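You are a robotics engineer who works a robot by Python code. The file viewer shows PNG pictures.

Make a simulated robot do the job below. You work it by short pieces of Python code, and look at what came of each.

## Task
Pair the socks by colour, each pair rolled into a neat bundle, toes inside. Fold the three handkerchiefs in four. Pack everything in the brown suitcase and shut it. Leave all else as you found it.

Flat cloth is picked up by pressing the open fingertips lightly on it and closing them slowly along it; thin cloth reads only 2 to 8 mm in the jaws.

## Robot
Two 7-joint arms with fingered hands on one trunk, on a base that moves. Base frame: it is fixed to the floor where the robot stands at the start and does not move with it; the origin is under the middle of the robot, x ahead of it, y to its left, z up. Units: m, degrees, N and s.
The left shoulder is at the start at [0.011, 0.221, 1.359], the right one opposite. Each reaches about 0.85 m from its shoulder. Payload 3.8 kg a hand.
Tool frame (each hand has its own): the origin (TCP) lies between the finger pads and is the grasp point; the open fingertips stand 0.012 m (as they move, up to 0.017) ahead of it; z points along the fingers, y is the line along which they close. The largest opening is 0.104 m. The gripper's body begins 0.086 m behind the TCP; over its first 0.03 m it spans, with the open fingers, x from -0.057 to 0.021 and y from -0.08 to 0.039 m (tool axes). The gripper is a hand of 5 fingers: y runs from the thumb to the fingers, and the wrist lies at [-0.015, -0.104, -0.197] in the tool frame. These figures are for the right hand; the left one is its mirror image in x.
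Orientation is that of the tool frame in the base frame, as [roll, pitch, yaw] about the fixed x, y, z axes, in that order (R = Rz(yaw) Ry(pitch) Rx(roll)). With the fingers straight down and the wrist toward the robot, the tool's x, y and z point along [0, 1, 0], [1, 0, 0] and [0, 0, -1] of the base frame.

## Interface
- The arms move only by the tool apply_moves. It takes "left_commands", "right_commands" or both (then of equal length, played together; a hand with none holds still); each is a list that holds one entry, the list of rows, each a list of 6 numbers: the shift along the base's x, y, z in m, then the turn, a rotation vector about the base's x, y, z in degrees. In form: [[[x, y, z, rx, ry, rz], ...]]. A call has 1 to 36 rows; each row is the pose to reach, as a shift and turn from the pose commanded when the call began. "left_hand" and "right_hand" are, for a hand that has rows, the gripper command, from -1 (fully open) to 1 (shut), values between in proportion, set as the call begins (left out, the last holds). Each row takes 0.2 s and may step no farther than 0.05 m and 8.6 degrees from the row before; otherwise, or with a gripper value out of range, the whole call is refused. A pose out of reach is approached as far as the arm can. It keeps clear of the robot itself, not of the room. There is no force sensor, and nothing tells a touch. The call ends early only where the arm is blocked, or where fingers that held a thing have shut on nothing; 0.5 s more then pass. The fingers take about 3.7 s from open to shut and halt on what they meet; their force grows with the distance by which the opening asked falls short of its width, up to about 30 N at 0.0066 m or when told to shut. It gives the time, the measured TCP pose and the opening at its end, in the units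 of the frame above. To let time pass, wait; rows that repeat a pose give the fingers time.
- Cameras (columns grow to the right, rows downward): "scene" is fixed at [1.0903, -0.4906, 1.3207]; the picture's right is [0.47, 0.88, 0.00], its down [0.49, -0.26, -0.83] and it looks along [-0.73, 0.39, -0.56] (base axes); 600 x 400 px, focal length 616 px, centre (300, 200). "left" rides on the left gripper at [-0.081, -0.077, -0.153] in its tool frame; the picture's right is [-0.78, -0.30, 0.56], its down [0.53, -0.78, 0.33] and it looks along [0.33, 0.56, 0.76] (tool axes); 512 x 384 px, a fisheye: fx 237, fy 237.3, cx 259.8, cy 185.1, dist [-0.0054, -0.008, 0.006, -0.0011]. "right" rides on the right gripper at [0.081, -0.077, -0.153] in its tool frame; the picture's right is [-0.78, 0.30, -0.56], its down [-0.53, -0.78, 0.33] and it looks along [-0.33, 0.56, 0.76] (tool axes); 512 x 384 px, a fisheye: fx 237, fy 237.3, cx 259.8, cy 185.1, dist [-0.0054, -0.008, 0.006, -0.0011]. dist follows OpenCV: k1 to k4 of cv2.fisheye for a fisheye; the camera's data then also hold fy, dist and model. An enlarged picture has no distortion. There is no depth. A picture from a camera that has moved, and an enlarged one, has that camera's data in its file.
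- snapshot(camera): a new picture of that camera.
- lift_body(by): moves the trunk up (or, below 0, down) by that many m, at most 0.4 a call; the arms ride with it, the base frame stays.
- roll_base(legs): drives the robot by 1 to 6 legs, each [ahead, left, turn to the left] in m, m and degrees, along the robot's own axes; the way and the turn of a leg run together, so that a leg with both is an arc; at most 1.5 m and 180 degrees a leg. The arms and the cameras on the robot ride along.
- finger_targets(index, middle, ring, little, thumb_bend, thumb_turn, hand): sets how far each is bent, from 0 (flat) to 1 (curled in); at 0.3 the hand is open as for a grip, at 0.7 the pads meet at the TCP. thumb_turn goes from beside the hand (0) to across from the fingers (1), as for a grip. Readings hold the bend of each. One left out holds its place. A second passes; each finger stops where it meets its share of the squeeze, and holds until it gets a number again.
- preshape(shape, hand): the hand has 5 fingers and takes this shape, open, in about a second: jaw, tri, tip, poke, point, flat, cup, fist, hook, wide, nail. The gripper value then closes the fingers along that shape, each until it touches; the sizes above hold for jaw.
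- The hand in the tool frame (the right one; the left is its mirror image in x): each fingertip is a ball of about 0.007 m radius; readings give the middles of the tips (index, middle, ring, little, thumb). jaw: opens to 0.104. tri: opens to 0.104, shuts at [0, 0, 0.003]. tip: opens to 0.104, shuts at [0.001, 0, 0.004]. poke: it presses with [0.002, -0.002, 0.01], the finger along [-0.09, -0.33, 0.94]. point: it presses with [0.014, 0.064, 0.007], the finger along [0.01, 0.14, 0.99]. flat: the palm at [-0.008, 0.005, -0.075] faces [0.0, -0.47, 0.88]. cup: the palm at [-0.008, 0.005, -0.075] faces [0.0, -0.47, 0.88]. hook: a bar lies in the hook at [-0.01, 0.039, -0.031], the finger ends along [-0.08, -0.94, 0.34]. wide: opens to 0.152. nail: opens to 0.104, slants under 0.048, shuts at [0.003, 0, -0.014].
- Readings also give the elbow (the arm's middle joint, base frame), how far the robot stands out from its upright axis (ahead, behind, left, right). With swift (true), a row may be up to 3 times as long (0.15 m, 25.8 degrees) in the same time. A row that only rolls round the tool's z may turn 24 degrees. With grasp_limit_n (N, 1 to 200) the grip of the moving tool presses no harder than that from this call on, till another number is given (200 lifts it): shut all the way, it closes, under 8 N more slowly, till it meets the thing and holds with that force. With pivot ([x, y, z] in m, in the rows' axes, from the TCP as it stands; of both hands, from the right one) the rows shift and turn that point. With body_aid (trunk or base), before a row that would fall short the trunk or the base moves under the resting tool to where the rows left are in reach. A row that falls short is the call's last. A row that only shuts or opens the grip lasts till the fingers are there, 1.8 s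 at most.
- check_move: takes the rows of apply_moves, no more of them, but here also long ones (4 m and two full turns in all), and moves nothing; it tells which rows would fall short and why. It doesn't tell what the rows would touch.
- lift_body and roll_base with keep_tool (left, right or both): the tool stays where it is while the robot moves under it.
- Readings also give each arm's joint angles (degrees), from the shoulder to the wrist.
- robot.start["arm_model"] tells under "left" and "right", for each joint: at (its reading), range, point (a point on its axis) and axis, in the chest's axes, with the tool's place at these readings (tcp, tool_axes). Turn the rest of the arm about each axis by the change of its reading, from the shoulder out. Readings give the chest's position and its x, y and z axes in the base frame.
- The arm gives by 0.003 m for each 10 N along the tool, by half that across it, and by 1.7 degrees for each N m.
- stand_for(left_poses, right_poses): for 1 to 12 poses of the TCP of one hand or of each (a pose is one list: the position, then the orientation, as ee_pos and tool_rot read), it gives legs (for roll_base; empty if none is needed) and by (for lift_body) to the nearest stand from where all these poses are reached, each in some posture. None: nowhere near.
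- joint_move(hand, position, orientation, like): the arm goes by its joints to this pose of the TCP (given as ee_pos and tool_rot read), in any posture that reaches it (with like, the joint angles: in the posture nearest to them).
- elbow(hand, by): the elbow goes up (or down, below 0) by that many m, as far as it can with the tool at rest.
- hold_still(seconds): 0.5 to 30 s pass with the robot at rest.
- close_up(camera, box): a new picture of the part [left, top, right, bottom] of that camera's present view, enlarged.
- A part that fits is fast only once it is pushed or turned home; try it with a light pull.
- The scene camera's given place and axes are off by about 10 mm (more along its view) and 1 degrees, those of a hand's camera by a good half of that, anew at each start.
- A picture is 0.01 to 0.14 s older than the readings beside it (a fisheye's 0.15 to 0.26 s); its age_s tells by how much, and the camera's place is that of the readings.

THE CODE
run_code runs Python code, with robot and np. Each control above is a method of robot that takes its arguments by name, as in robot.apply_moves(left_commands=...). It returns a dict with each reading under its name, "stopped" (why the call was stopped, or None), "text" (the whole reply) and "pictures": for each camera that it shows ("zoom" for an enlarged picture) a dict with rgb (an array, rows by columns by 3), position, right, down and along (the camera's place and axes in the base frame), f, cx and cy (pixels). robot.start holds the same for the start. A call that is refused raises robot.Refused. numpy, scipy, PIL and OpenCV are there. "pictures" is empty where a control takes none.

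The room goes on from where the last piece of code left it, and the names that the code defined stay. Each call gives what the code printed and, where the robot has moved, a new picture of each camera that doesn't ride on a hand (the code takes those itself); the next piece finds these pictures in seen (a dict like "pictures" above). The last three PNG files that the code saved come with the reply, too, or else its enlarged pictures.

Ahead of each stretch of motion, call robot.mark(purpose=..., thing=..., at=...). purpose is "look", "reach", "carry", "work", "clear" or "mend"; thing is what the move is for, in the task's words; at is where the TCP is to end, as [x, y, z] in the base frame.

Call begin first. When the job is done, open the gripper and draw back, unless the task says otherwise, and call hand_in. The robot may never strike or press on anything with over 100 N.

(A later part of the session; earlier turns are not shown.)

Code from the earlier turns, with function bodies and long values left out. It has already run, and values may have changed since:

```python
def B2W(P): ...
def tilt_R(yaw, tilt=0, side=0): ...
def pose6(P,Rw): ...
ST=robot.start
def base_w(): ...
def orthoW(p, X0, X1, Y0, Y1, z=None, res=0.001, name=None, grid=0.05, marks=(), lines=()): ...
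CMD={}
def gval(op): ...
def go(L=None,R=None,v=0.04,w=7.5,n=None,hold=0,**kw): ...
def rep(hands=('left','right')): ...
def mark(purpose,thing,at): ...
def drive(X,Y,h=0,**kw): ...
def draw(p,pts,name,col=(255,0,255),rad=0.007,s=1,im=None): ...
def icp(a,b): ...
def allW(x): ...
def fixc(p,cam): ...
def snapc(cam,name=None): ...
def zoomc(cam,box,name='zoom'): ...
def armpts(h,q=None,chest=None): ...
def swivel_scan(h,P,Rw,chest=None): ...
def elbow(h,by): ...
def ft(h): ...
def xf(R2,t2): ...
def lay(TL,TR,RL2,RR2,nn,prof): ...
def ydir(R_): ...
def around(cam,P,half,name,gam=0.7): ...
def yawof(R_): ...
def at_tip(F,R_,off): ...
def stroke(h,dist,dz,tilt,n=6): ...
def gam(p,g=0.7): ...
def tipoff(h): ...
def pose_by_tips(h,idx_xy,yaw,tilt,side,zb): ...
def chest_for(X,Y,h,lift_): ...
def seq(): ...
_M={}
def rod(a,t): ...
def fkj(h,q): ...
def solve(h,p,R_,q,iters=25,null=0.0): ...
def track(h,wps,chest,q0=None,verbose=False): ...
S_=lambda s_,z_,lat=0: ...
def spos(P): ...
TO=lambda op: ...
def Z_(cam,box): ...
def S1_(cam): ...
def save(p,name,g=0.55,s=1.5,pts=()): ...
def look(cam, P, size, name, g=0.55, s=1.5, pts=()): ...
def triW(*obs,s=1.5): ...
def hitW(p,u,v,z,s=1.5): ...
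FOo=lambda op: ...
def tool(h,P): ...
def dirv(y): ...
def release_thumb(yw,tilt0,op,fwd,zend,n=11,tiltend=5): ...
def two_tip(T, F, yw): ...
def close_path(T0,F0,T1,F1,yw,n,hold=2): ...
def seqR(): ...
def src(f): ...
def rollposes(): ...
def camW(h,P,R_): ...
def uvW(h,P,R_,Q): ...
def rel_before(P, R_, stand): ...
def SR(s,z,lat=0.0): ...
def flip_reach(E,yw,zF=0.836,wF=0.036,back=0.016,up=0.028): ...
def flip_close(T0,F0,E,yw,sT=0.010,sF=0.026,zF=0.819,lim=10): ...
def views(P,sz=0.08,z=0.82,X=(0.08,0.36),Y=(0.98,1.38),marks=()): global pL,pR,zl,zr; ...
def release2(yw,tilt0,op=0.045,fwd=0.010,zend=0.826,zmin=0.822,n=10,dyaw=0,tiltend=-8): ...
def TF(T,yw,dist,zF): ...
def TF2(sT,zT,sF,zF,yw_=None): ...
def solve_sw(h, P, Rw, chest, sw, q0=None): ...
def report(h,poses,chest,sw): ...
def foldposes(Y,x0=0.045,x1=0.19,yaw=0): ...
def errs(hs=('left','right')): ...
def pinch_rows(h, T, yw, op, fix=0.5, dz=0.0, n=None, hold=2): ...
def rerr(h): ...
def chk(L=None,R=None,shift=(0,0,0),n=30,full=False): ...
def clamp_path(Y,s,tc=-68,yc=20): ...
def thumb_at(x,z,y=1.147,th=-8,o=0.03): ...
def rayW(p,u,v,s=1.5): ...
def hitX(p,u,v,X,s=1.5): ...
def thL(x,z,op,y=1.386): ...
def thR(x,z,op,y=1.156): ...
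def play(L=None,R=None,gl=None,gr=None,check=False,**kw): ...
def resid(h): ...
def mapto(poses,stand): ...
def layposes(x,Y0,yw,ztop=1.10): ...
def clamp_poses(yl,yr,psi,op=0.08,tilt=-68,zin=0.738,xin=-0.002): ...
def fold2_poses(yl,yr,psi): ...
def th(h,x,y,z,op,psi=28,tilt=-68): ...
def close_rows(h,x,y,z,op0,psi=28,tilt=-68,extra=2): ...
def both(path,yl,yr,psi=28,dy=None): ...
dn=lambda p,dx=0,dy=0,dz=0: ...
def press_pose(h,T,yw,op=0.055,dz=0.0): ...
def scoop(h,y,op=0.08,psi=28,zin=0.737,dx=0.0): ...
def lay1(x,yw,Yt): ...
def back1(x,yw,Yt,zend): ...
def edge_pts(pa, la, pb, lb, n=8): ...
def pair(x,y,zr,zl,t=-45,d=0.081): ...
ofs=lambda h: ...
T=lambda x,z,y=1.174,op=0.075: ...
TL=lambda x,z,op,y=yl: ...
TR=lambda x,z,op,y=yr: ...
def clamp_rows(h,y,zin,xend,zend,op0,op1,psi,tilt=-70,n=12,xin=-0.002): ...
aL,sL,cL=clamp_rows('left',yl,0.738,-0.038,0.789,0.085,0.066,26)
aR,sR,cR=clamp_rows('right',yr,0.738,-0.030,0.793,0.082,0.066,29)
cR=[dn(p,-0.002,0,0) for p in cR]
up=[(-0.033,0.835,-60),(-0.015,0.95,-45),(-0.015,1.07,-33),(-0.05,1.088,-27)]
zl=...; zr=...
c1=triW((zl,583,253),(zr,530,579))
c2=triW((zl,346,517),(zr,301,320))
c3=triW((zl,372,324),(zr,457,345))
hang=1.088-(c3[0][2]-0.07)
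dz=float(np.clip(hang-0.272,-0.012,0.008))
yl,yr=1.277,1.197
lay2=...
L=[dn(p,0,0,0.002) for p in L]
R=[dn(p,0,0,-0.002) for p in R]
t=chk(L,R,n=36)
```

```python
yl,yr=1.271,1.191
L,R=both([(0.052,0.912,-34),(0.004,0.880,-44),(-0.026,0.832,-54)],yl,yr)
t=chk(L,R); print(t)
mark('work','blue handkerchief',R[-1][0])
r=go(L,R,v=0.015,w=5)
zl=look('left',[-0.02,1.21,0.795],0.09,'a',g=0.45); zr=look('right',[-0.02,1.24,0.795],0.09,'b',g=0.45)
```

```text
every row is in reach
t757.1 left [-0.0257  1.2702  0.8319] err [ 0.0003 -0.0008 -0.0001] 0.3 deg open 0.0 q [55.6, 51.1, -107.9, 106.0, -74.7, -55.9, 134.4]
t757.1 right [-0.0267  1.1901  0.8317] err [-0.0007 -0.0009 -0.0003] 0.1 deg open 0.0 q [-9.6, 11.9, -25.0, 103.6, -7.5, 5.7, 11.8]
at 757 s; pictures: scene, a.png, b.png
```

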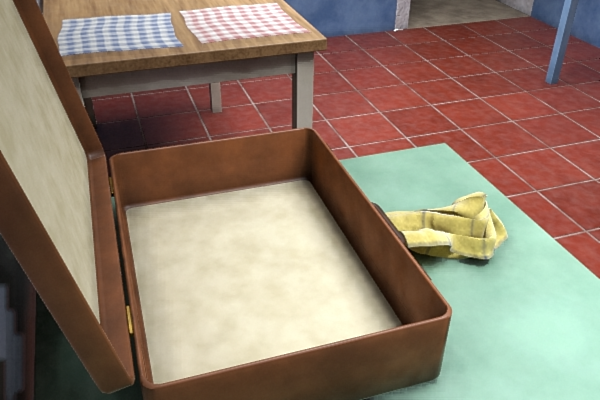

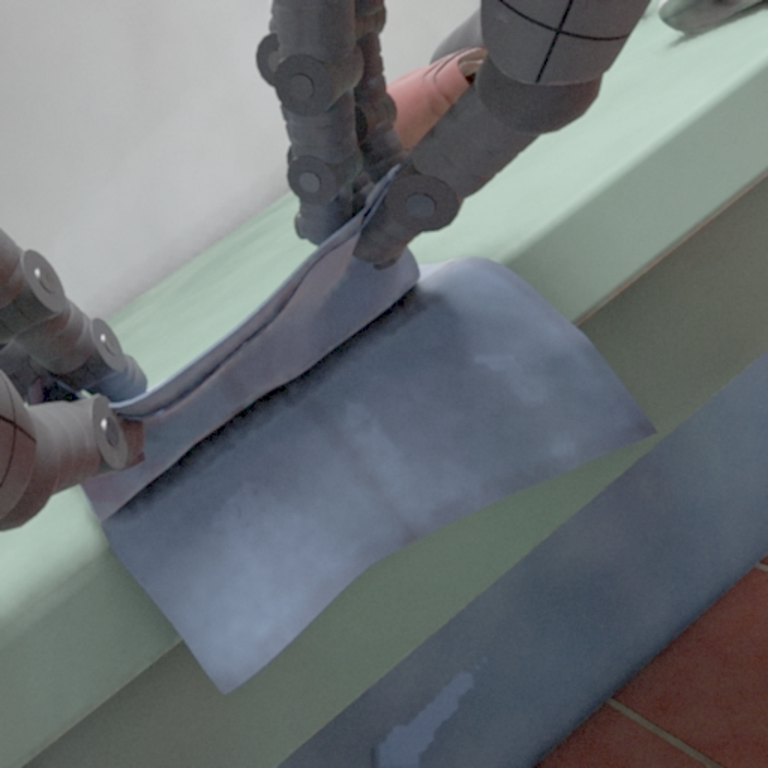

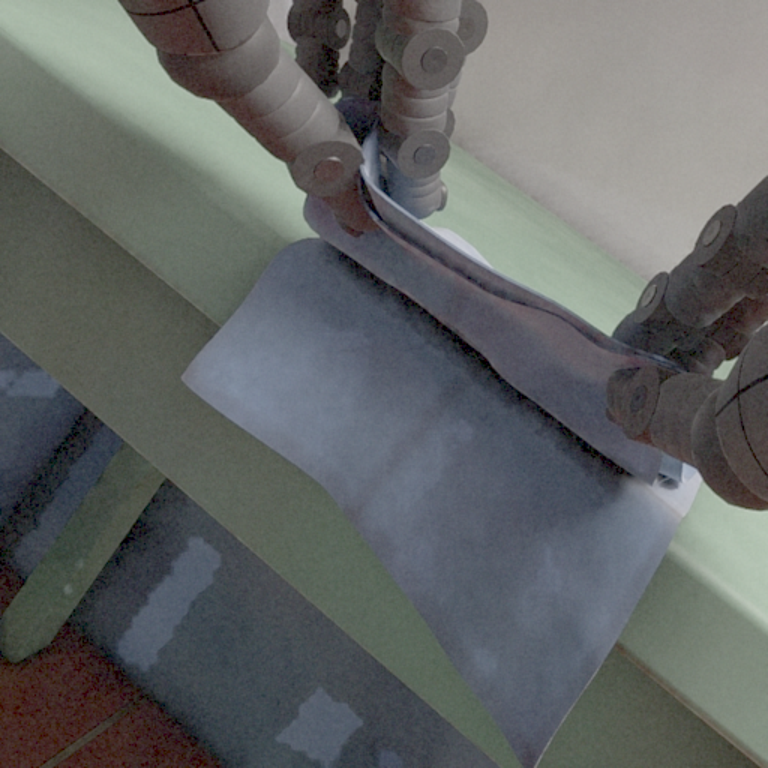

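```python
for nm,a,b in [('low open corner',(658,432),(530,778)),('low crease corner',(226,694),(182,377)),('low mid',(412,538),(352,520))]:
    print(nm,triW((zl,*a),(zr,*b)))
print('held right corner',[hitX(zl,400,166,x) for x in (-0.035,-0.045)])
```

```text
low open corner (array([-0.034 ,  1.156 ,  0.7369]), array([0.0005, 0.0005]))
low crease corner (array([-0.0324,  1.2876,  0.7557]), array([0.0014, 0.0014]))
low mid (array([-0.0321,  1.2274,  0.7557]), array([0.0008, 0.0008]))
held right corner [array([-0.035 ,  1.1744,  0.8339]), array([-0.045 ,  1.1804,  0.8352])]
at 757 s; pictures: none, as the robot has not moved
```

```python
yl,yr=1.267,1.187
L=[(np.array([-0.033,yl,0.825]),tilt_R(-28,-55))]; R=[(np.array([-0.040,yr,0.821]),tilt_R(28,-55))]
L2,R2=both([(-0.050,0.810,-52),(-0.072,0.797,-48),(-0.09,0.815,-48)],yl,yr,dy=[0.004,0.012,0.02])
t=chk(L+L2,R+R2); print(t)
if t.startswith('every'):
    r=go(L,R,v=0.008)
    mark('clear','blue handkerchief',R2[-1][0])
    r=play([CMD['left']]*2,[CMD['right']]*2,gl=gval(0.024),gr=gval(0.024))
    r=go(L2,R2,v=0.012)
    zl=look('left',[-0.01,1.21,0.78],0.10,'a',g=0.45); zr=look('right',[-0.01,1.24,0.78],0.10,'b',g=0.45)
```

```text
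every row is in reach
t758.4 left [-0.0334  1.2665  0.8256] err [-0.0004 -0.0005  0.0006] 0.1 deg open 0.0 q [54.0, 50.1, -108.1, 105.1, -76.3, -57.7, 135.1]
t758.4 right [-0.0401  1.1859  0.8203] err [-0.0001 -0.0011 -0.0007] 0.3 deg open 0.0 q [-12.1, 11.9, -24.3, 103.0, -7.7, 9.2, 11.2]
t759.7 left [-0.0329  1.2666  0.8253] err [ 0.0001 -0.0004  0.0003] 0.0 deg open 0.0246 q [54.0, 50.1, -108.1, 105.0, -76.3, -57.6, 135.0]
t759.7 right [-0.0402  1.1856  0.8206] err [-0.0002 -0.0014 -0.0004] 0.3 deg open 0.0241 q [-12.1, 12.0, -24.3, 103.1, -7.7, 9.1, 11.2]
t761.7 left [-0.09    1.287   0.8153] err [ 0.     -0.      0.0003] 0.1 deg open 0.0244 q [53.1, 57.9, -111.8, 115.6, -73.1, -56.9, 128.8]
t761.7 right [-0.0906  1.1653  0.8149] err [-0.0006 -0.0017 -0.0001] 0.1 deg open 0.0241 q [-21.5, 17.0, -23.1, 113.9, -7.5, 1.9, 11.3]
at 762 s; pictures: scene, a.png, b.png
```

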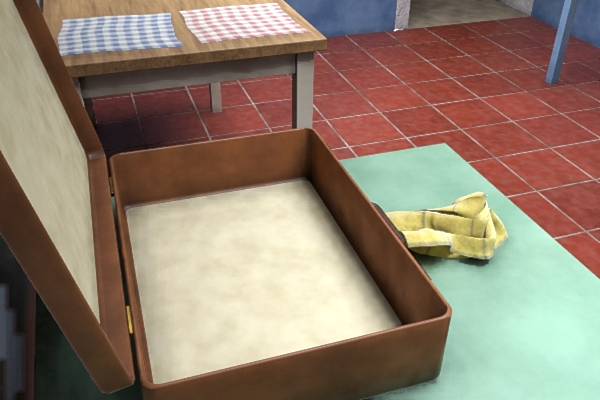

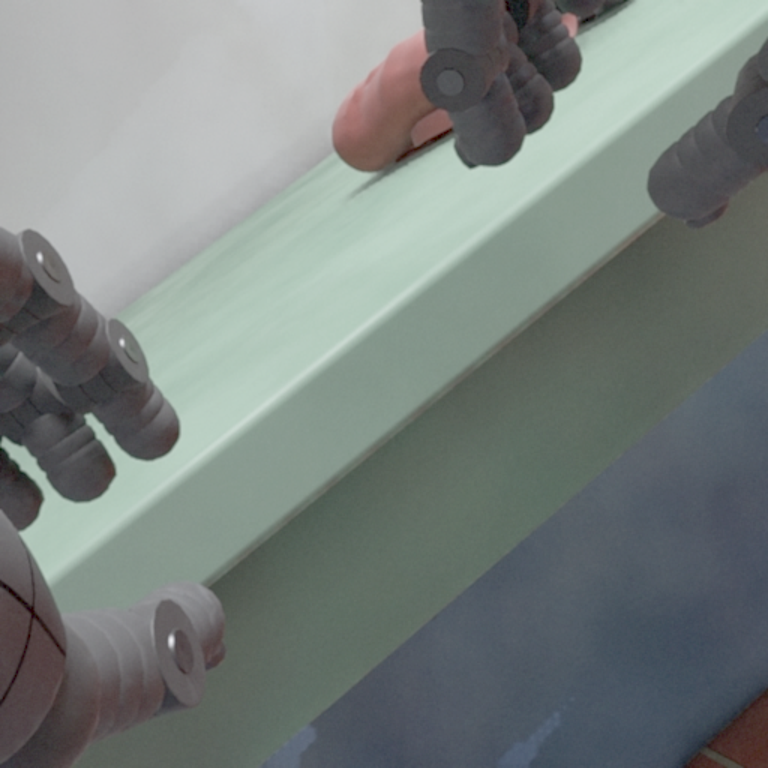

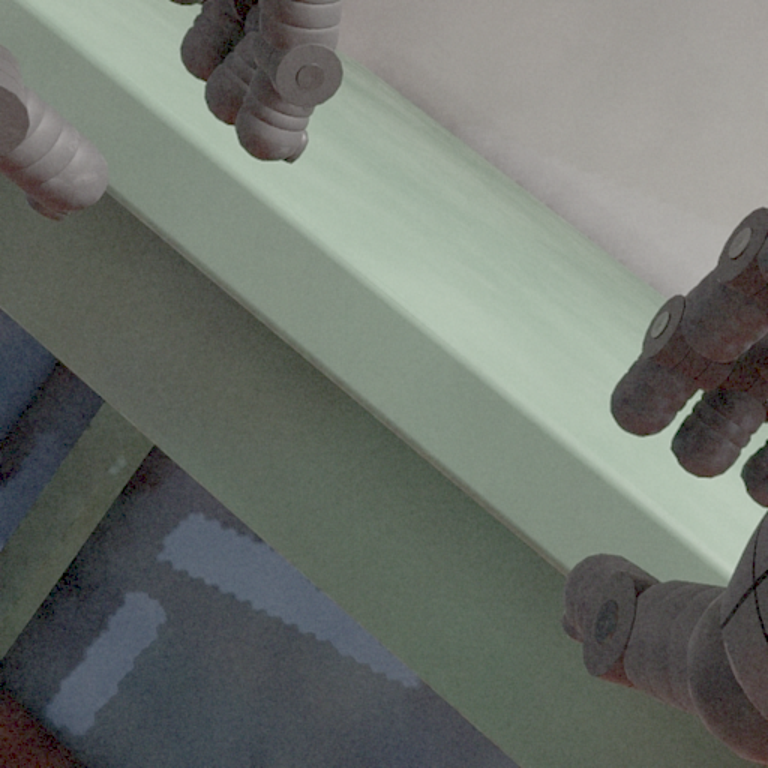

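```python
pL=S1_('left'); pR=S1_('right'); save(pL,'a',0.5,1.5); save(pR,'b',0.5,1.5)
print(ST['text'][-700:])
```

```text
hape: jaw
right_bend: [0.61, 0.61, 0.61, 0.61, 0.61, 1.0]
right_fingertips: [[0.0049, 0.0192, 0.0038], [-0.011, 0.0192, 0.0042], [-0.0272, 0.0191, 0.0001], [-0.0425, 0.0214, -0.0126], [0.0006, -0.0205, 0.0032]]
right_joint angles: [-21.5, 17.0, -23.1, 113.9, -7.5, 1.9, 11.3]
right_elbow: [1.322, 0.617, 0.9381]
left joints allow a turn about the tool's z of: [100.0, -190.0]
right joints allow a turn about the tool's z of: [20.0, -120.0]
trunk travel left (down, up): [-0.278, 0.179]
robot x, y, heading: [1.5994, 0.5049, -98.9]
stands out: [0.44, 0.37, 0.53, 0.36]
chest position: [1.604, 0.5108, 1.2063]
chest axes: [[-0.155, -0.9842, -0.0853], [0.9878, -0.1555, 0.0], [-0.0133, -0.0843, 0.9964]]
at 762 s; pictures: a.png, b.png
```

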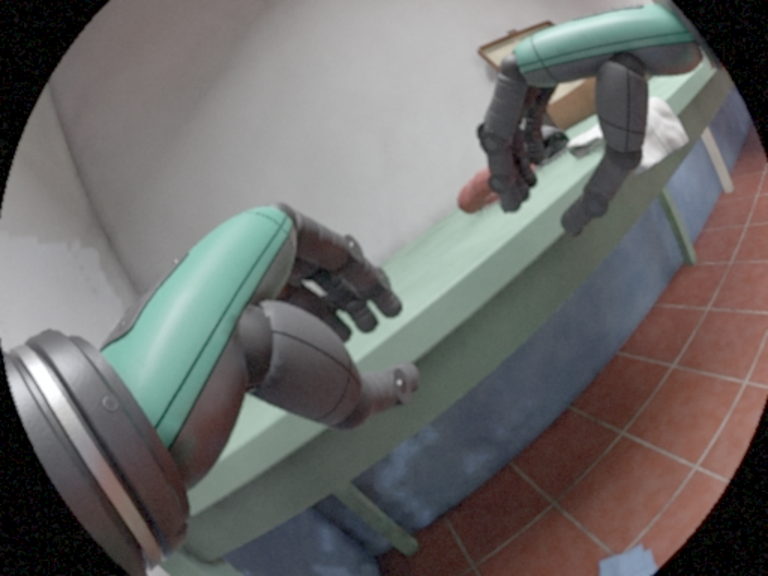

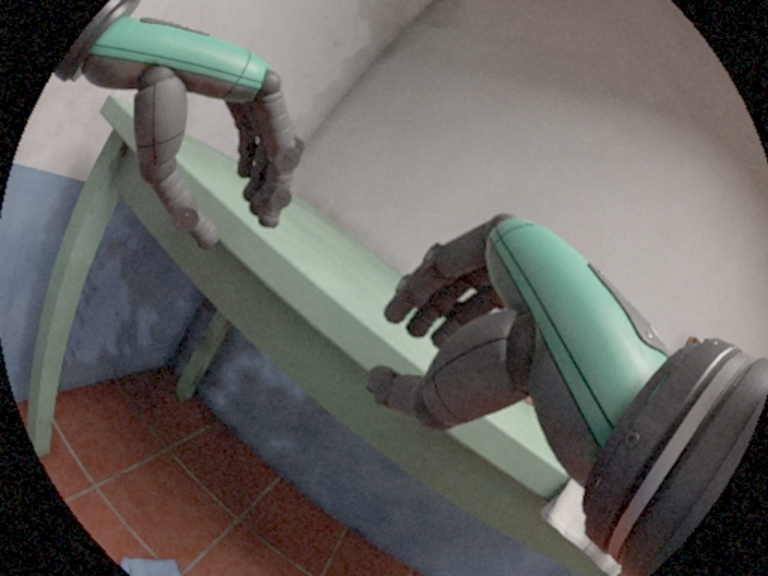

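```python
print(hitW(pL,628,562,0.005),hitW(pL,600,562,0.005),hitW(pL,650,550,0.005),hitW(pR,150,568,0.005),hitW(pR,122,560,0.005),hitW(pR,175,562,0.005))
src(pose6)
for z in (0.2,0.12,0.08,0.05,0.02):
    for tl_ in (0,15,28):
        r=robot.stand_for(right_poses=[pose6([-0.3,1.0,z],tilt_R(0,tl_))]); print(z,tl_,r['text'][:200].replace('\n',' | '))
```

```text
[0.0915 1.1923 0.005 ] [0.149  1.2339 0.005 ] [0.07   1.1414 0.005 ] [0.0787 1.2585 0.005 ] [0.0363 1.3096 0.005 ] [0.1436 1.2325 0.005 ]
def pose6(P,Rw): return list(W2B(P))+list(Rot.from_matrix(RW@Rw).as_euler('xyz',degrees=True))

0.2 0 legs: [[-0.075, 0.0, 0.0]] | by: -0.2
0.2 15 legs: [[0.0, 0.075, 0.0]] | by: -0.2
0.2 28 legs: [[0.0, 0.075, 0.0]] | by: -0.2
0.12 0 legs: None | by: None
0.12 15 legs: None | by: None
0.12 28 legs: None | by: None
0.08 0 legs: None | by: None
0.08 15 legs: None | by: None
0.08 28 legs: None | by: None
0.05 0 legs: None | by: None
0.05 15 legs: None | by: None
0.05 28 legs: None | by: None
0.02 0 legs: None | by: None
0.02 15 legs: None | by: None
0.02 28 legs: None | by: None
at 762 s; pictures: scene
```

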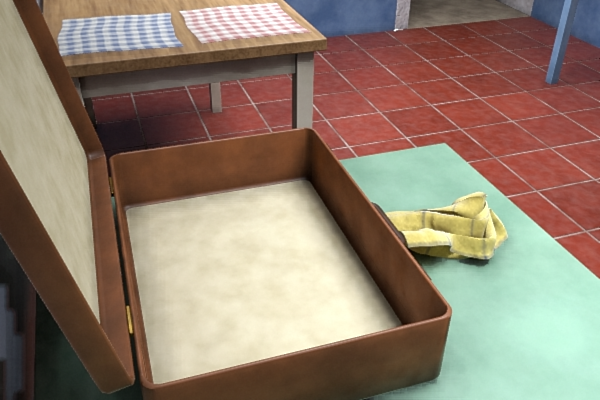

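```python
L=[(np.array([-0.10,1.33,0.84]),tilt_R(-12,10))]; R=[(np.array([-0.10,1.09,0.84]),tilt_R(12,10))]
t=chk(L,R); print(t)
if t.startswith('every'):
    mark('look','blue handkerchief',R[0][0])
    r=go(L,R,v=0.03,w=7.5); print(ST['stands out'])
    pL=S1_('left'); pR=S1_('right'); save(pL,'a',0.5,1.5); save(pR,'b',0.5,1.5)
    zr=look('right',[0.03,1.22,0.01],0.2,'c',g=0.45)
```

```text
every row is in reach
t764.0 left [-0.1005  1.3298  0.8406] err [-0.0005 -0.0002  0.0006] 0.2 deg open 0.0244 q [85.1, 56.6, -108.1, 125.8, 42.6, -61.5, 72.3]
t764.0 right [-0.1006  1.089   0.8399] err [-0.0006 -0.001  -0.0001] 0.4 deg open 0.0241 q [4.5, 12.0, -20.9, 124.8, 5.5, -93.1, 13.8]
[0.46, 0.37, 0.52, 0.35]
at 764 s; pictures: scene, a.png, b.png, c.png
```

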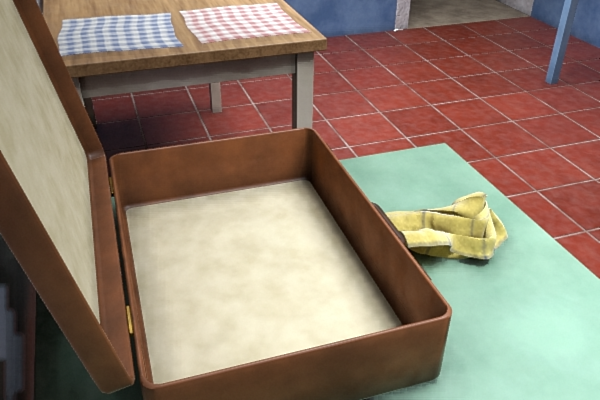

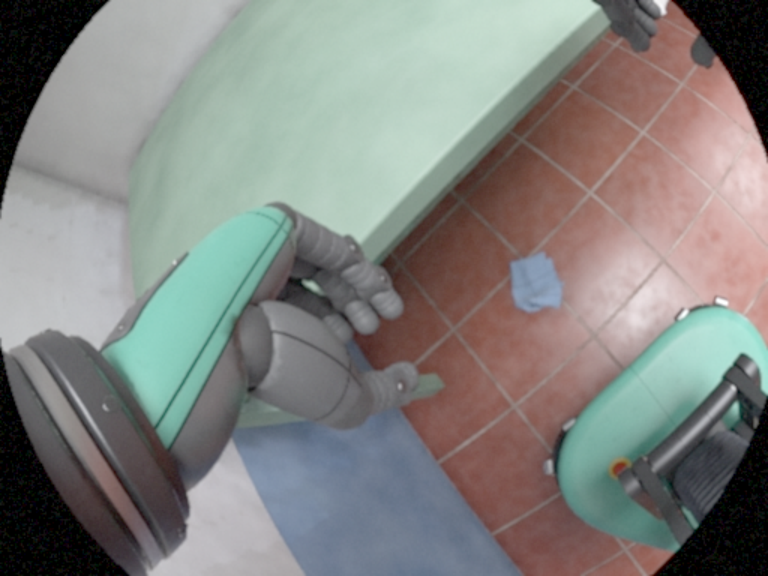

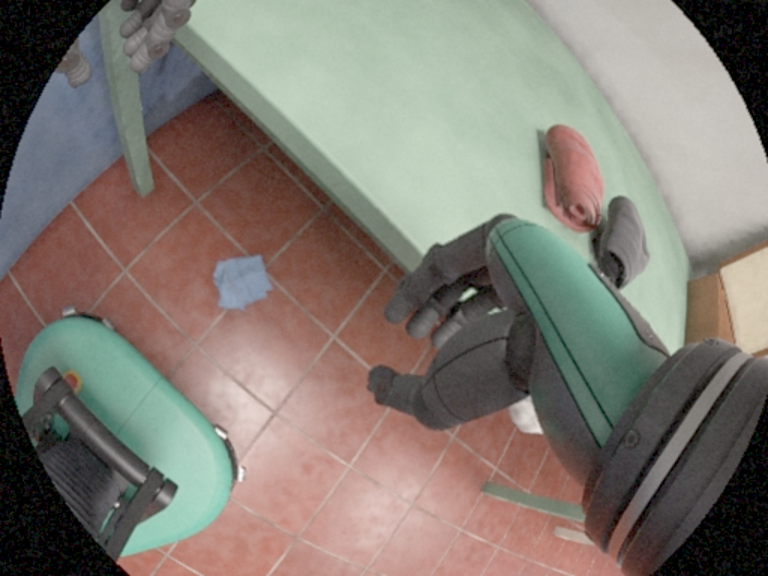

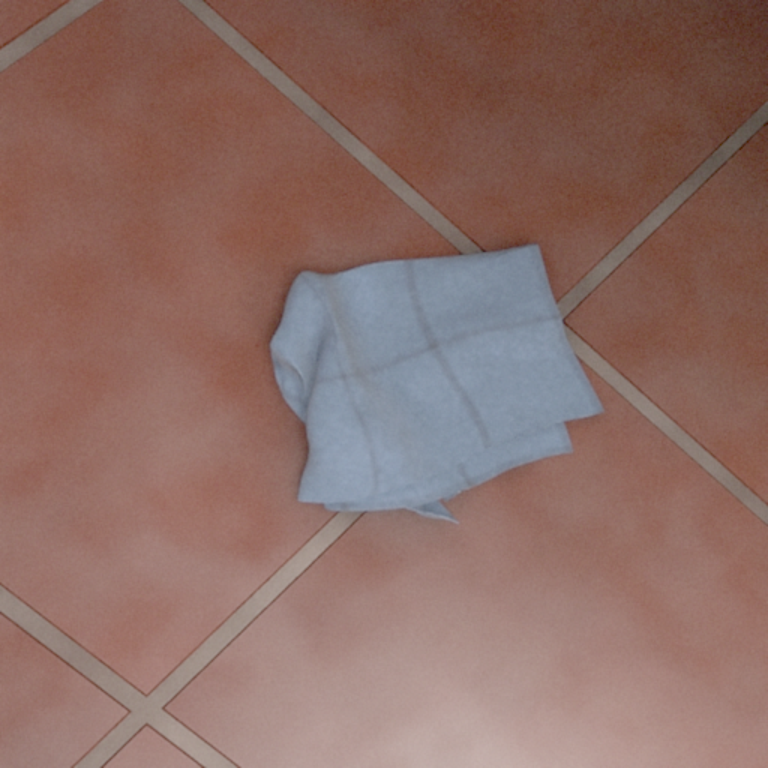

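```python
zl=look('left',[0.03,1.22,0.01],0.2,'c',g=0.45)
orthoW(gam(pR,0.5),-0.6,0.4,0.75,1.85,z=0.005,res=0.0015,name='a',grid=0.1)
orthoW(gam(pL,0.5),-0.6,0.4,0.75,1.85,z=0.005,res=0.0015,name='b',grid=0.1)
print('base front mid',triW((pL,640,360),(pR,162,379)),'wheel L',triW((pL,567,424),(pR,108,322)),triW((pL,549,466),(pR,68,311)),'wheel R',triW((pL,682,314),(pR,220,432)),triW((pL,721,301),(pR,242,474)),'estop',triW((pL,620,468),(pR,72,382)))
print('leg',triW((pL,443,385),(pR,147,197)))
print(base_w())
m=robot.start['arm_model']['right']; print(m if isinstance(m,(list,)) else {k:(v if k in('tcp','tool_axes') else v) for k,v in m.items()})
```

```text
base front mid (array([-0.2639,  1.1887,  0.3429]), array([0.0034, 0.0034])) wheel L (array([-0.3002,  1.3965,  0.0899]), array([0.0049, 0.0049])) (array([-0.3617,  1.4952,  0.0991]), array([0.0034, 0.0034])) wheel R (array([-0.2998,  1.0106,  0.1154]), array([0.0023, 0.0023])) (array([-0.3655,  0.8909,  0.0734]), array([0.0042, 0.0042])) estop (array([-0.4436,  1.3457,  0.2112]), array([0.0048, 0.0048]))
leg (array([ 0.0493,  1.7175, -0.2586]), array([0.0106, 0.0106]))
[-0.4926  1.1946  0.    ]
{'at': [-59.8, 14.9, 18.21, 142.53, 22.74, -48.19, 1.38], 'range': [[-66.0, 170.0], [-23.0, 147.0], [-147.0, 147.0], [2.0, 144.0], [-164.0, 164.0], [-115.0, 115.0], [-172.0, 172.0]], 'point': [[0.0399, -0.152, 0.0003], [0.0399, -0.221, 0.0003], [-0.0333, -0.2435, -0.0423], [-0.1878, -0.305, -0.1648], [-0.0855, -0.3146, -0.2012], [0.1366, -0.3101, -0.221], [0.1695, -0.3098, -0.2651]], 'axis': [[0.0, -1.0, 0.0001], [-0.5032, 0.0001, 0.8642], [-0.8351, -0.2572, -0.4862], [0.0538, -0.9179, 0.393], [0.9958, 0.0203, -0.0889], [0.0212, -0.9997, 0.0087], [0.5977, 0.0057, -0.8017]], 'slides': [False, False, False, False, False, False, False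], 'tcp': [0.24, -0.2938, -0.4187], 'tool_axes': [[-0.0019, 1.0, 0.0057], [1.0, 0.0019, -0.0051], [-0.0051, 0.0056, -1.0]]}
at 764 s; pictures: c.png, a.png, b.png
```

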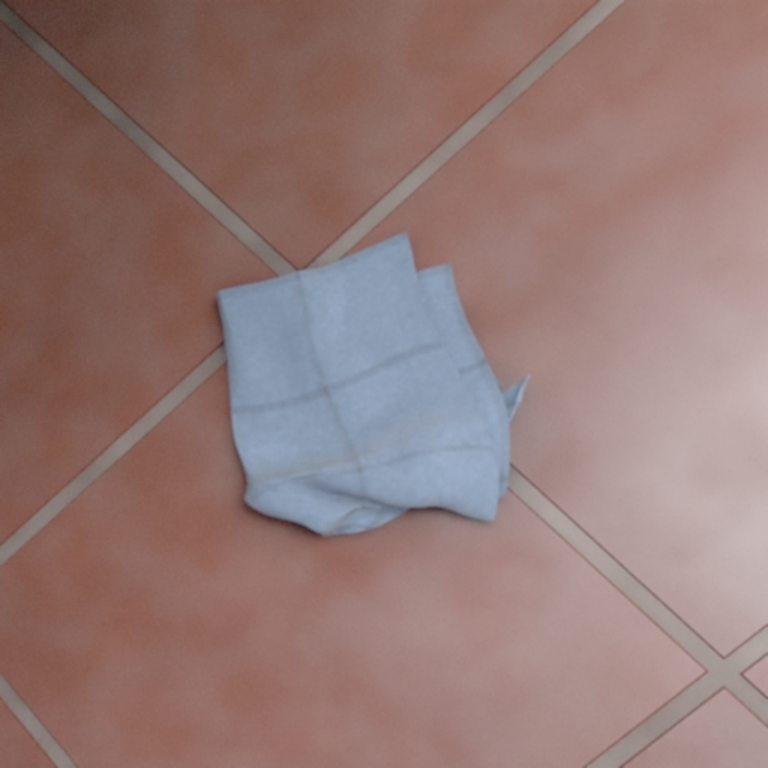

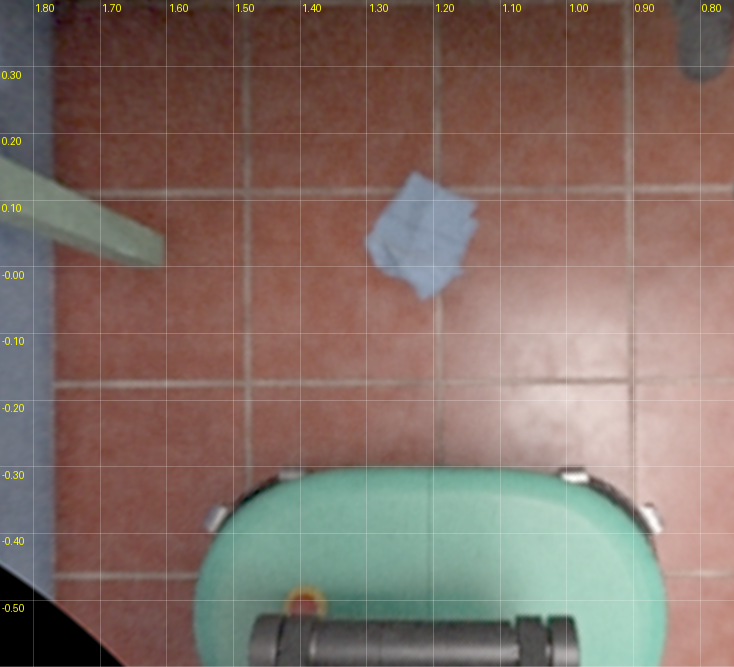

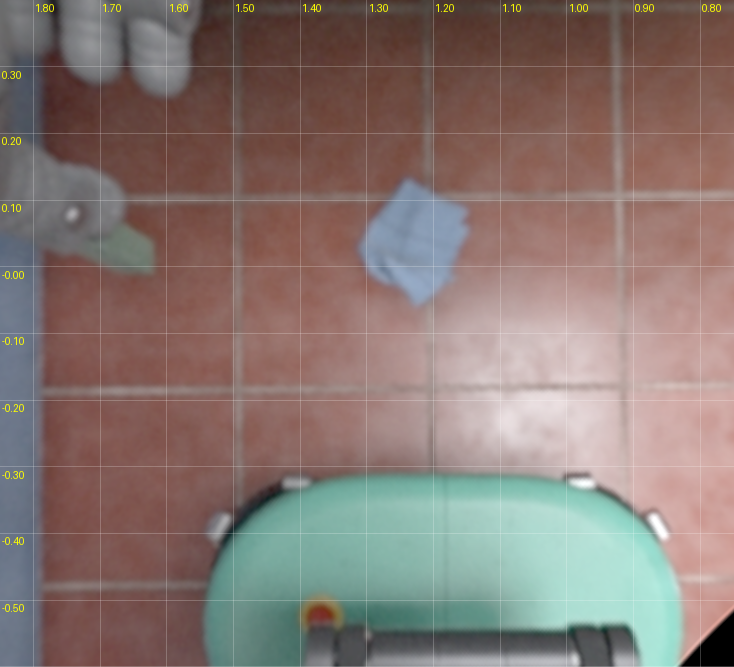

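```python
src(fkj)
from scipy.optimize import minimize
h='right'; rg=_M[h][5]
c,Rc=chest_for(0,0,0,-0.43); print(c,Rc)
def pt(q,off):
    a,b,J,P=fkj(h,q); return c+Rc@(a+b@np.array(off)),Rc@b,[c+Rc@p for p in P]
for nm,off in [('pinch',[0,0,0.011]),('flat',[-0.005,0.113,-0.015]),('point',[0.014,0.064,0.007])]:
  for ymax in [-0.22,-0.30,-0.34,-0.38]:
   for el in [2,15]:
    best=None
    for k in range(4):
        q0=np.array([20,10,0,20,0,0,0.])+np.random.randn(7)*np.array([10,5,40,3,40,20,40])
        b_=[tuple(x) for x in rg]; b_[3]=(el,144)
        r=minimize(lambda q:pt(q,off)[0][2]*100,q0,bounds=b_,constraints=[{'type':'ineq','fun':lambda q:(ymax-pt(q,off)[0][1])*100}],method='SLSQP',options={'maxiter':200})
        if best is None or r.fun<best.fun: best=r
    print(nm,ymax,el,pt(best.x,off)[0].round(3),best.x.round(0))
```

```text
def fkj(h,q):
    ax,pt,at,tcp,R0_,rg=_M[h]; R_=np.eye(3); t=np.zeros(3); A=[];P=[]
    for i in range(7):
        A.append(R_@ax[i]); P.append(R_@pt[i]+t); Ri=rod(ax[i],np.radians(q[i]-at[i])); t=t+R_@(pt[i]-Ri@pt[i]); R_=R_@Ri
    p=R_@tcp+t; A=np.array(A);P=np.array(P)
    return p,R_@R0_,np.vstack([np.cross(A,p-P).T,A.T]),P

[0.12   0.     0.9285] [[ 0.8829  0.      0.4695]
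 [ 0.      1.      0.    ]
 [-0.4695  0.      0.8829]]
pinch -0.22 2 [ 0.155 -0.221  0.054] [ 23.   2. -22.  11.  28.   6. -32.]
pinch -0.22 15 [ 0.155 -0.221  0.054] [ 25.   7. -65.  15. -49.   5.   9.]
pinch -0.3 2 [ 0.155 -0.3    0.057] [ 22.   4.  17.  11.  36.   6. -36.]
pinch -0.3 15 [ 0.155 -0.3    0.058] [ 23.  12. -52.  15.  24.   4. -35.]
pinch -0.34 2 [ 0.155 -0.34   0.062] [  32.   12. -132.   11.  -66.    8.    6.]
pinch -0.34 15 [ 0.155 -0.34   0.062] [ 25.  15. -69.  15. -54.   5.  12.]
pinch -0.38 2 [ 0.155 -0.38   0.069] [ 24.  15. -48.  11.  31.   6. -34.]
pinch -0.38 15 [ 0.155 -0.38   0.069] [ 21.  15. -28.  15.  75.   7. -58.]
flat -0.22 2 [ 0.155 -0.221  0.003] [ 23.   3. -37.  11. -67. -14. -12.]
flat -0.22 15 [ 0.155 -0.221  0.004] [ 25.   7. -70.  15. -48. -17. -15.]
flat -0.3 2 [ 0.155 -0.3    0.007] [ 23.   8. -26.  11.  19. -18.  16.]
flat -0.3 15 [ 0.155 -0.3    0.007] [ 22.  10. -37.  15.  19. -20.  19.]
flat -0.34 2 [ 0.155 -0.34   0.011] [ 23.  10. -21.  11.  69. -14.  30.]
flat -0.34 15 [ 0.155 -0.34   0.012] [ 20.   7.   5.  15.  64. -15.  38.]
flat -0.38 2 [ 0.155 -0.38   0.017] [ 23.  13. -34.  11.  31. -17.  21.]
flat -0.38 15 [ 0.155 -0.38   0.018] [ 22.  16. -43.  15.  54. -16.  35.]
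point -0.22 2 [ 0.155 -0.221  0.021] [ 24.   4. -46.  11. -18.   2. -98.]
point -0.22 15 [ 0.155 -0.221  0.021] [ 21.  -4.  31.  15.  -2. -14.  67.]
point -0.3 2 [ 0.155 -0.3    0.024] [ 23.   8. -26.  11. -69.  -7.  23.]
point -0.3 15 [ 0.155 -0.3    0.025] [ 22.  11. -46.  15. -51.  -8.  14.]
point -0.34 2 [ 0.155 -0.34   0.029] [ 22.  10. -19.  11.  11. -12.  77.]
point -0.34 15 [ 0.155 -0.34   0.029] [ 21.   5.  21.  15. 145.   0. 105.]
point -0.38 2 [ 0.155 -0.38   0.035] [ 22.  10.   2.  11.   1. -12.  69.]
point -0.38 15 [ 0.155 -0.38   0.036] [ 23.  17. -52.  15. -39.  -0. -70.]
at 764 s; pictures: none, as the robot has not moved
```

```python
import linecache
stand=(-0.49,0.91,0)
preL=[(np.array([-0.095,0.985,0.87]),tilt_R(-26,-56))]; preR=[(np.array([-0.095,0.835,0.87]),tilt_R(28,-56))]
L=mapto(preL,stand); R=mapto(preR,stand)
t=chk(L,R); print(t)
if t.startswith('every'):
    mark('reach','white handkerchief',preR[0][0])
    r=go(L,R,v=0.035,w=7,gl=gval(0.085),gr=gval(0.085))
    if not r.get('stopped'):
        r=drive(*stand); print(r.get('stopped'))
    print(B2W(ST['left_elbow']),B2W(ST['right_elbow']),ST['stands out'])
    zl=look('left',[-0.02,0.91,0.78],0.125,'a',g=0.6); zr=look('right',[-0.02,0.91,0.78],0.125,'b',g=0.6)
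```

```text
every row is in reach
t766.6 left [-0.0979  1.2691  0.8709] err [-0.0003 -0.0004  0.0009] 0.3 deg open 0.0864 q [55.1, 57.5, -113.5, 122.0, -74.8, -65.4, 125.1]
t766.6 right [-0.0981  1.1179  0.8704] err [-0.0005 -0.0017  0.0004] 0.2 deg open 0.0867 q [-27.3, 24.7, -16.7, 121.9, 1.9, 9.4, 8.9]
base [-0.4939  0.9132 -0.2   ]
t768.9 left [-0.0959  0.9894  0.8703] err [0. 0. 0.] 0.0 deg open 0.0864 q [55.1, 57.5, -113.5, 122.0, -74.8, -65.4, 124.8]
t768.9 right [-0.096   0.8382  0.8703] err [0. 0. 0.] 0.0 deg open 0.0867 q [-27.2, 24.6, -16.7, 121.7, 1.9, 9.7, 8.9]
None
[-0.3259  1.3701  1.0789] [-0.5772  0.5825  0.96  ] [0.45, 0.37, 0.53, 0.4]
at 769 s; pictures: scene, a.png, b.png
```

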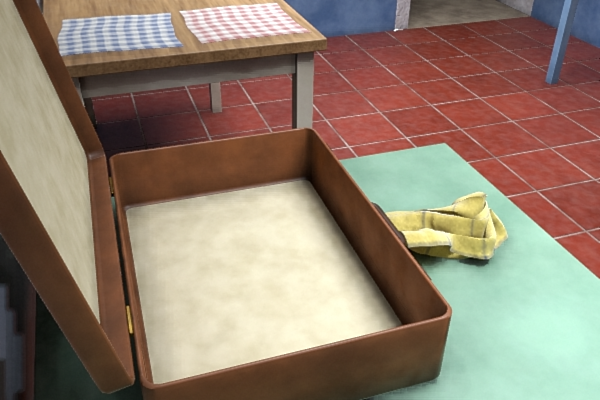

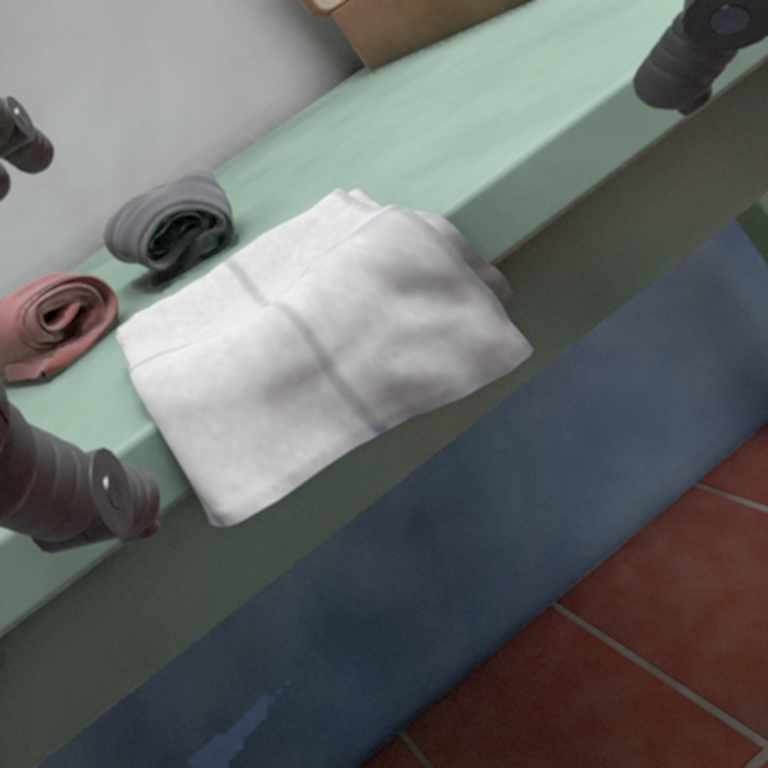

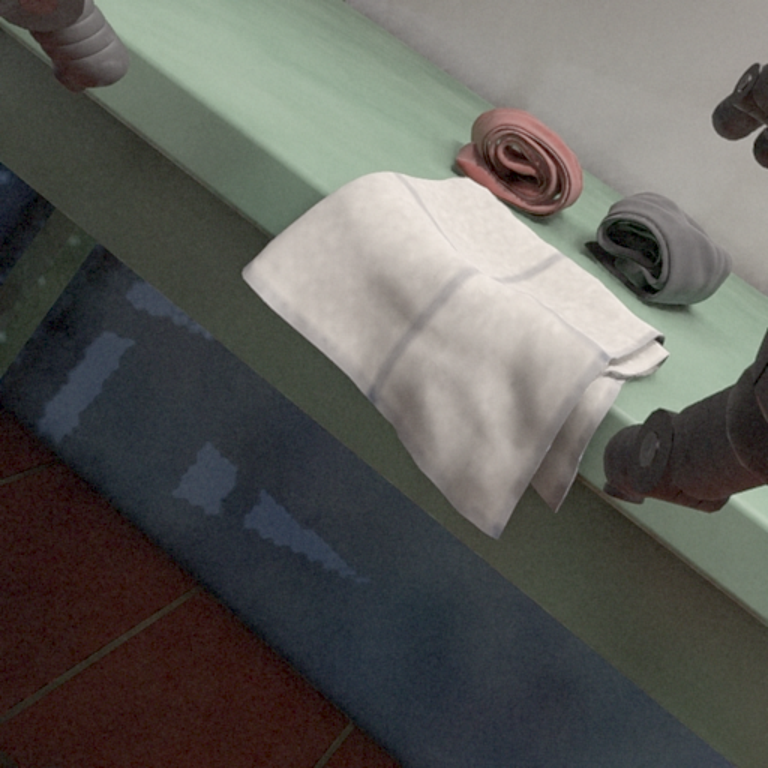

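```python
for nm,a,b in [('left corner',(219,526),(243,275)),('right corner top layer',(532,352),(497,539)),('right corner under',(510,297),(555,513)),('mid',(380,432),(371,401)),('cross',(270,304),(477,272)),('right edge',(392,207),(610,360))]:
    print(nm,triW((zl,*a),(zr,*b)))
```

```text
left corner (array([-0.0292,  0.9867,  0.7582]), array([0.0004, 0.0004]))
right corner top layer (array([-0.024 ,  0.8471,  0.737 ]), array([0.0012, 0.0012]))
right corner under (array([-0.0126,  0.8349,  0.7525]), array([0.0004, 0.0004]))
mid (array([-0.0253,  0.9162,  0.7485]), array([0.0009, 0.0009]))
cross (array([-0.0012,  0.9174,  0.8042]), array([0.0007, 0.0007]))
right edge (array([-0.0033,  0.8506,  0.8083]), array([0.0009, 0.0009]))
at 769 s; pictures: none, as the robot has not moved
```

```python
yl,yr=0.962,0.870
aL,sL,cL=clamp_rows('left',yl,0.735,-0.031,0.793,0.085,0.066,25); aR,sR,cR=clamp_rows('right',yr,0.720,-0.035,0.791,0.085,0.066,27)
t=chk(aL+sL+cL,aR+sR+cR,n=36); print(t)
if t.startswith('every'):
    mark('reach','white handkerchief',sR[-1][0])
    r=go(aL,aR,v=0.02,w=5)
    if max(resid('left')[0],resid('right')[0])<0.004:
        r=play(sL,sR,gl=gval(0.066),gr=gval(0.066))
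    rep()
    zl=look('left',[-0.03,0.875,0.795],0.055,'a',g=0.6); zr=look('right',[-0.03,0.955,0.795],0.06,'b',g=0.6); z3=look('right',[-0.03,0.87,0.795],0.05,'c',g=0.6)
```

```text
every row is in reach
t771.4 left [0.0115 0.9537 0.784 ] err [ 0.0004 -0.0022  0.0005] 0.2 deg open 0.0864 q [48.3, 29.2, -109.0, 73.6, -86.1, -74.3, 149.4]
t771.4 right [0.011  0.8752 0.7686] err [ 0.0001 -0.0013  0.0001] 0.2 deg open 0.0867 q [2.9, 8.5, -24.2, 68.3, -0.4, 44.2, 7.9]
t774.4 left [-0.0201  0.9554  0.8327] err [ 0.0008 -0.0019  0.0001] 0.2 deg open 0.0664 q [51.0, 38.1, -109.5, 92.1, -84.4, -74.2, 139.7]
t774.4 right [-0.0254  0.8736  0.8299] err [-0.0003 -0.0015 -0.0007] 0.2 deg open 0.0679 q [-8.7, 13.0, -22.7, 91.7, 0.0, 33.0, 6.9]
t774.4 left [-0.0201  0.9554  0.8327] err [ 0.0008 -0.0019  0.0001] 0.2 deg open 0.0664 q [51.0, 38.1, -109.5, 92.1, -84.4, -74.2, 139.7]
t774.4 right [-0.0254  0.8736  0.8299] err [-0.0003 -0.0015 -0.0007] 0.2 deg open 0.0679 q [-8.7, 13.0, -22.7, 91.7, 0.0, 33.0, 6.9]
at 774 s; pictures: scene, a.png, b.png, c.png
```

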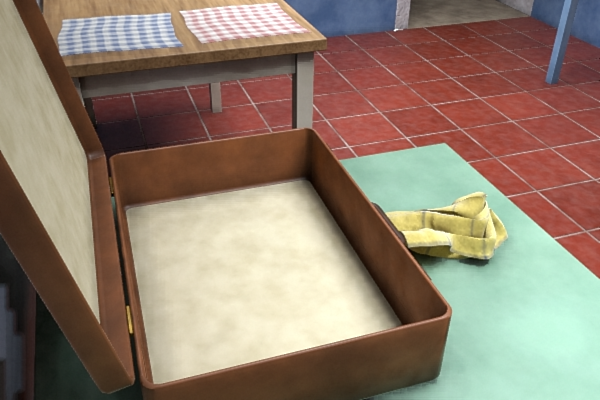

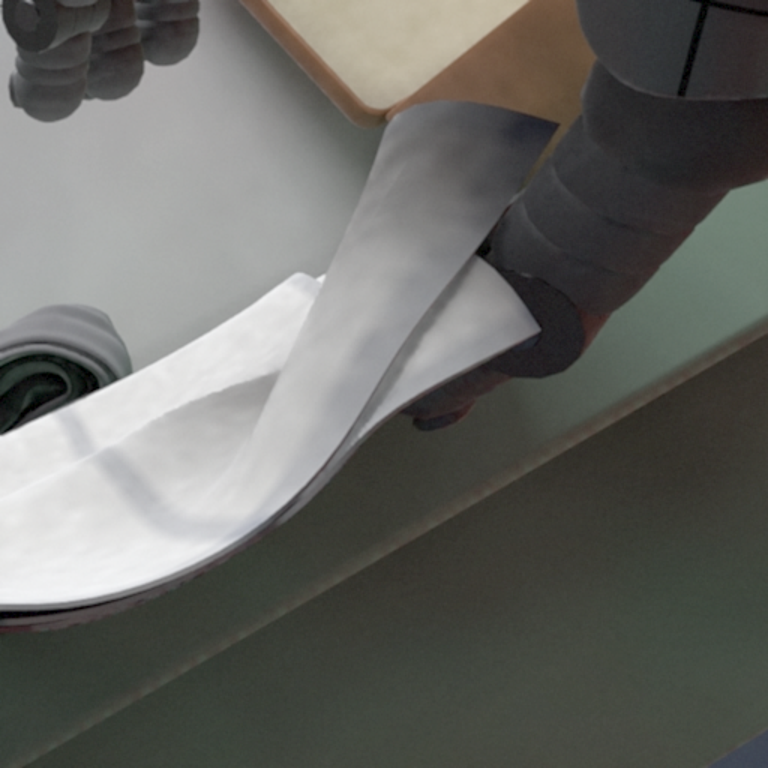

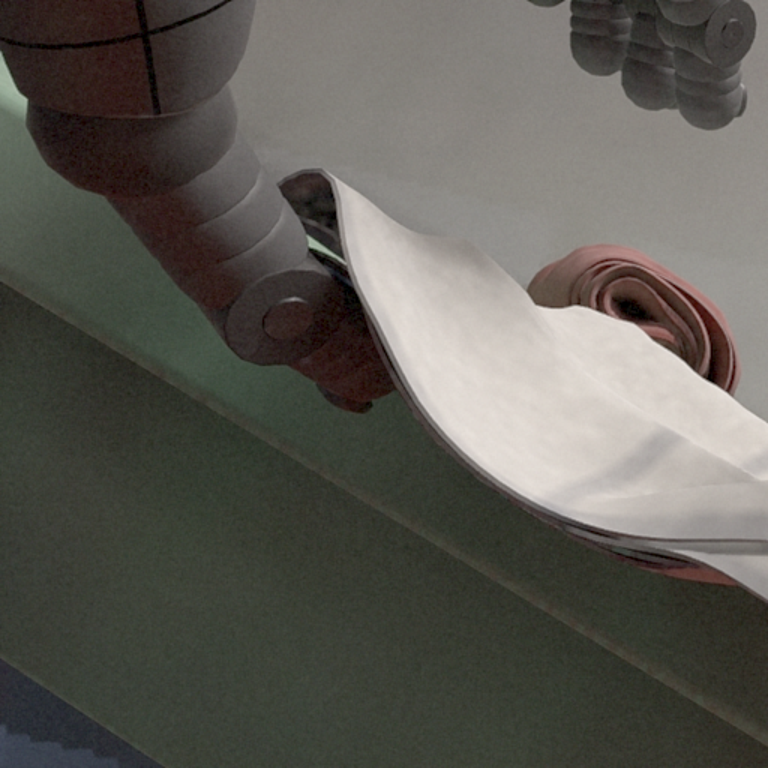

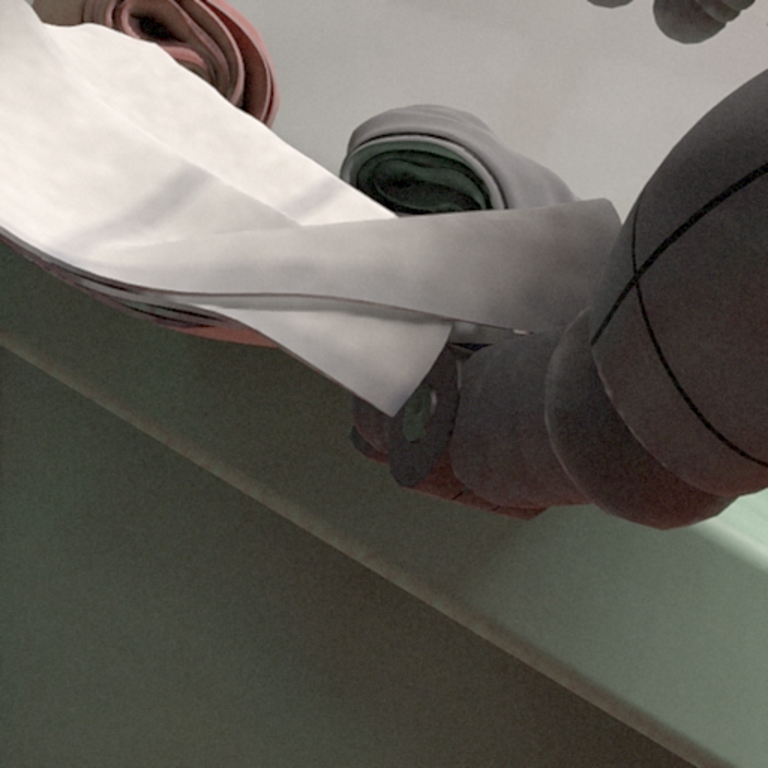

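```python
r=play(cL,cR,gl=1,gr=1,grasp_limit_n=12); print(ST['left_opening'],ST['right_opening'])
up=[(-0.030,0.835,-60),(-0.005,0.90,-47),(0.0,0.97,-35),(-0.02,1.02,-25)]
L,R=both(up,0.962,0.870); t=chk(L,R,n=36); print(t)
if t.startswith('every'):
    mark('carry','white handkerchief',R[-1][0])
    r=go(L,R,v=0.02,w=5)
    print(B2W(ST['left_elbow']),ST['stands out'])
    zl=look('left',[-0.02,0.915,0.95],0.11,'a',g=0.6); zr=look('right',[-0.02,0.915,0.95],0.11,'b',g=0.6)
```

```text
t778.3 left [-0.0312  0.9596  0.8022] err [-0.0002 -0.0024  0.0007] 0.2 deg open 0.0 q [47.7, 35.7, -110.2, 86.1, -86.8, -76.6, 142.7]
t778.3 right [-0.0344  0.8688  0.7997] err [ 0.0006 -0.0011  0.0002] 0.3 deg open 0.0 q [-8.3, 12.5, -22.9, 85.5, -0.1, 38.8, 6.6]
0.0 0.0
every row is in reach
t781.6 left [-0.0198  0.9592  1.0206] err [ 0.0002 -0.0028  0.0006] 0.2 deg open 0.0 q [100.6, 56.2, -105.3, 133.1, 23.8, -49.2, 78.3]
t781.6 right [-0.0191  0.8692  1.0201] err [ 0.0009 -0.0008  0.0001] 0.3 deg open 0.0 q [22.3, 24.7, -25.7, 133.2, 20.7, -72.2, 17.1]
[-0.2705  1.3646  1.2149] [0.52, 0.37, 0.51, 0.4]
at 782 s; pictures: scene, a.png, b.png
```

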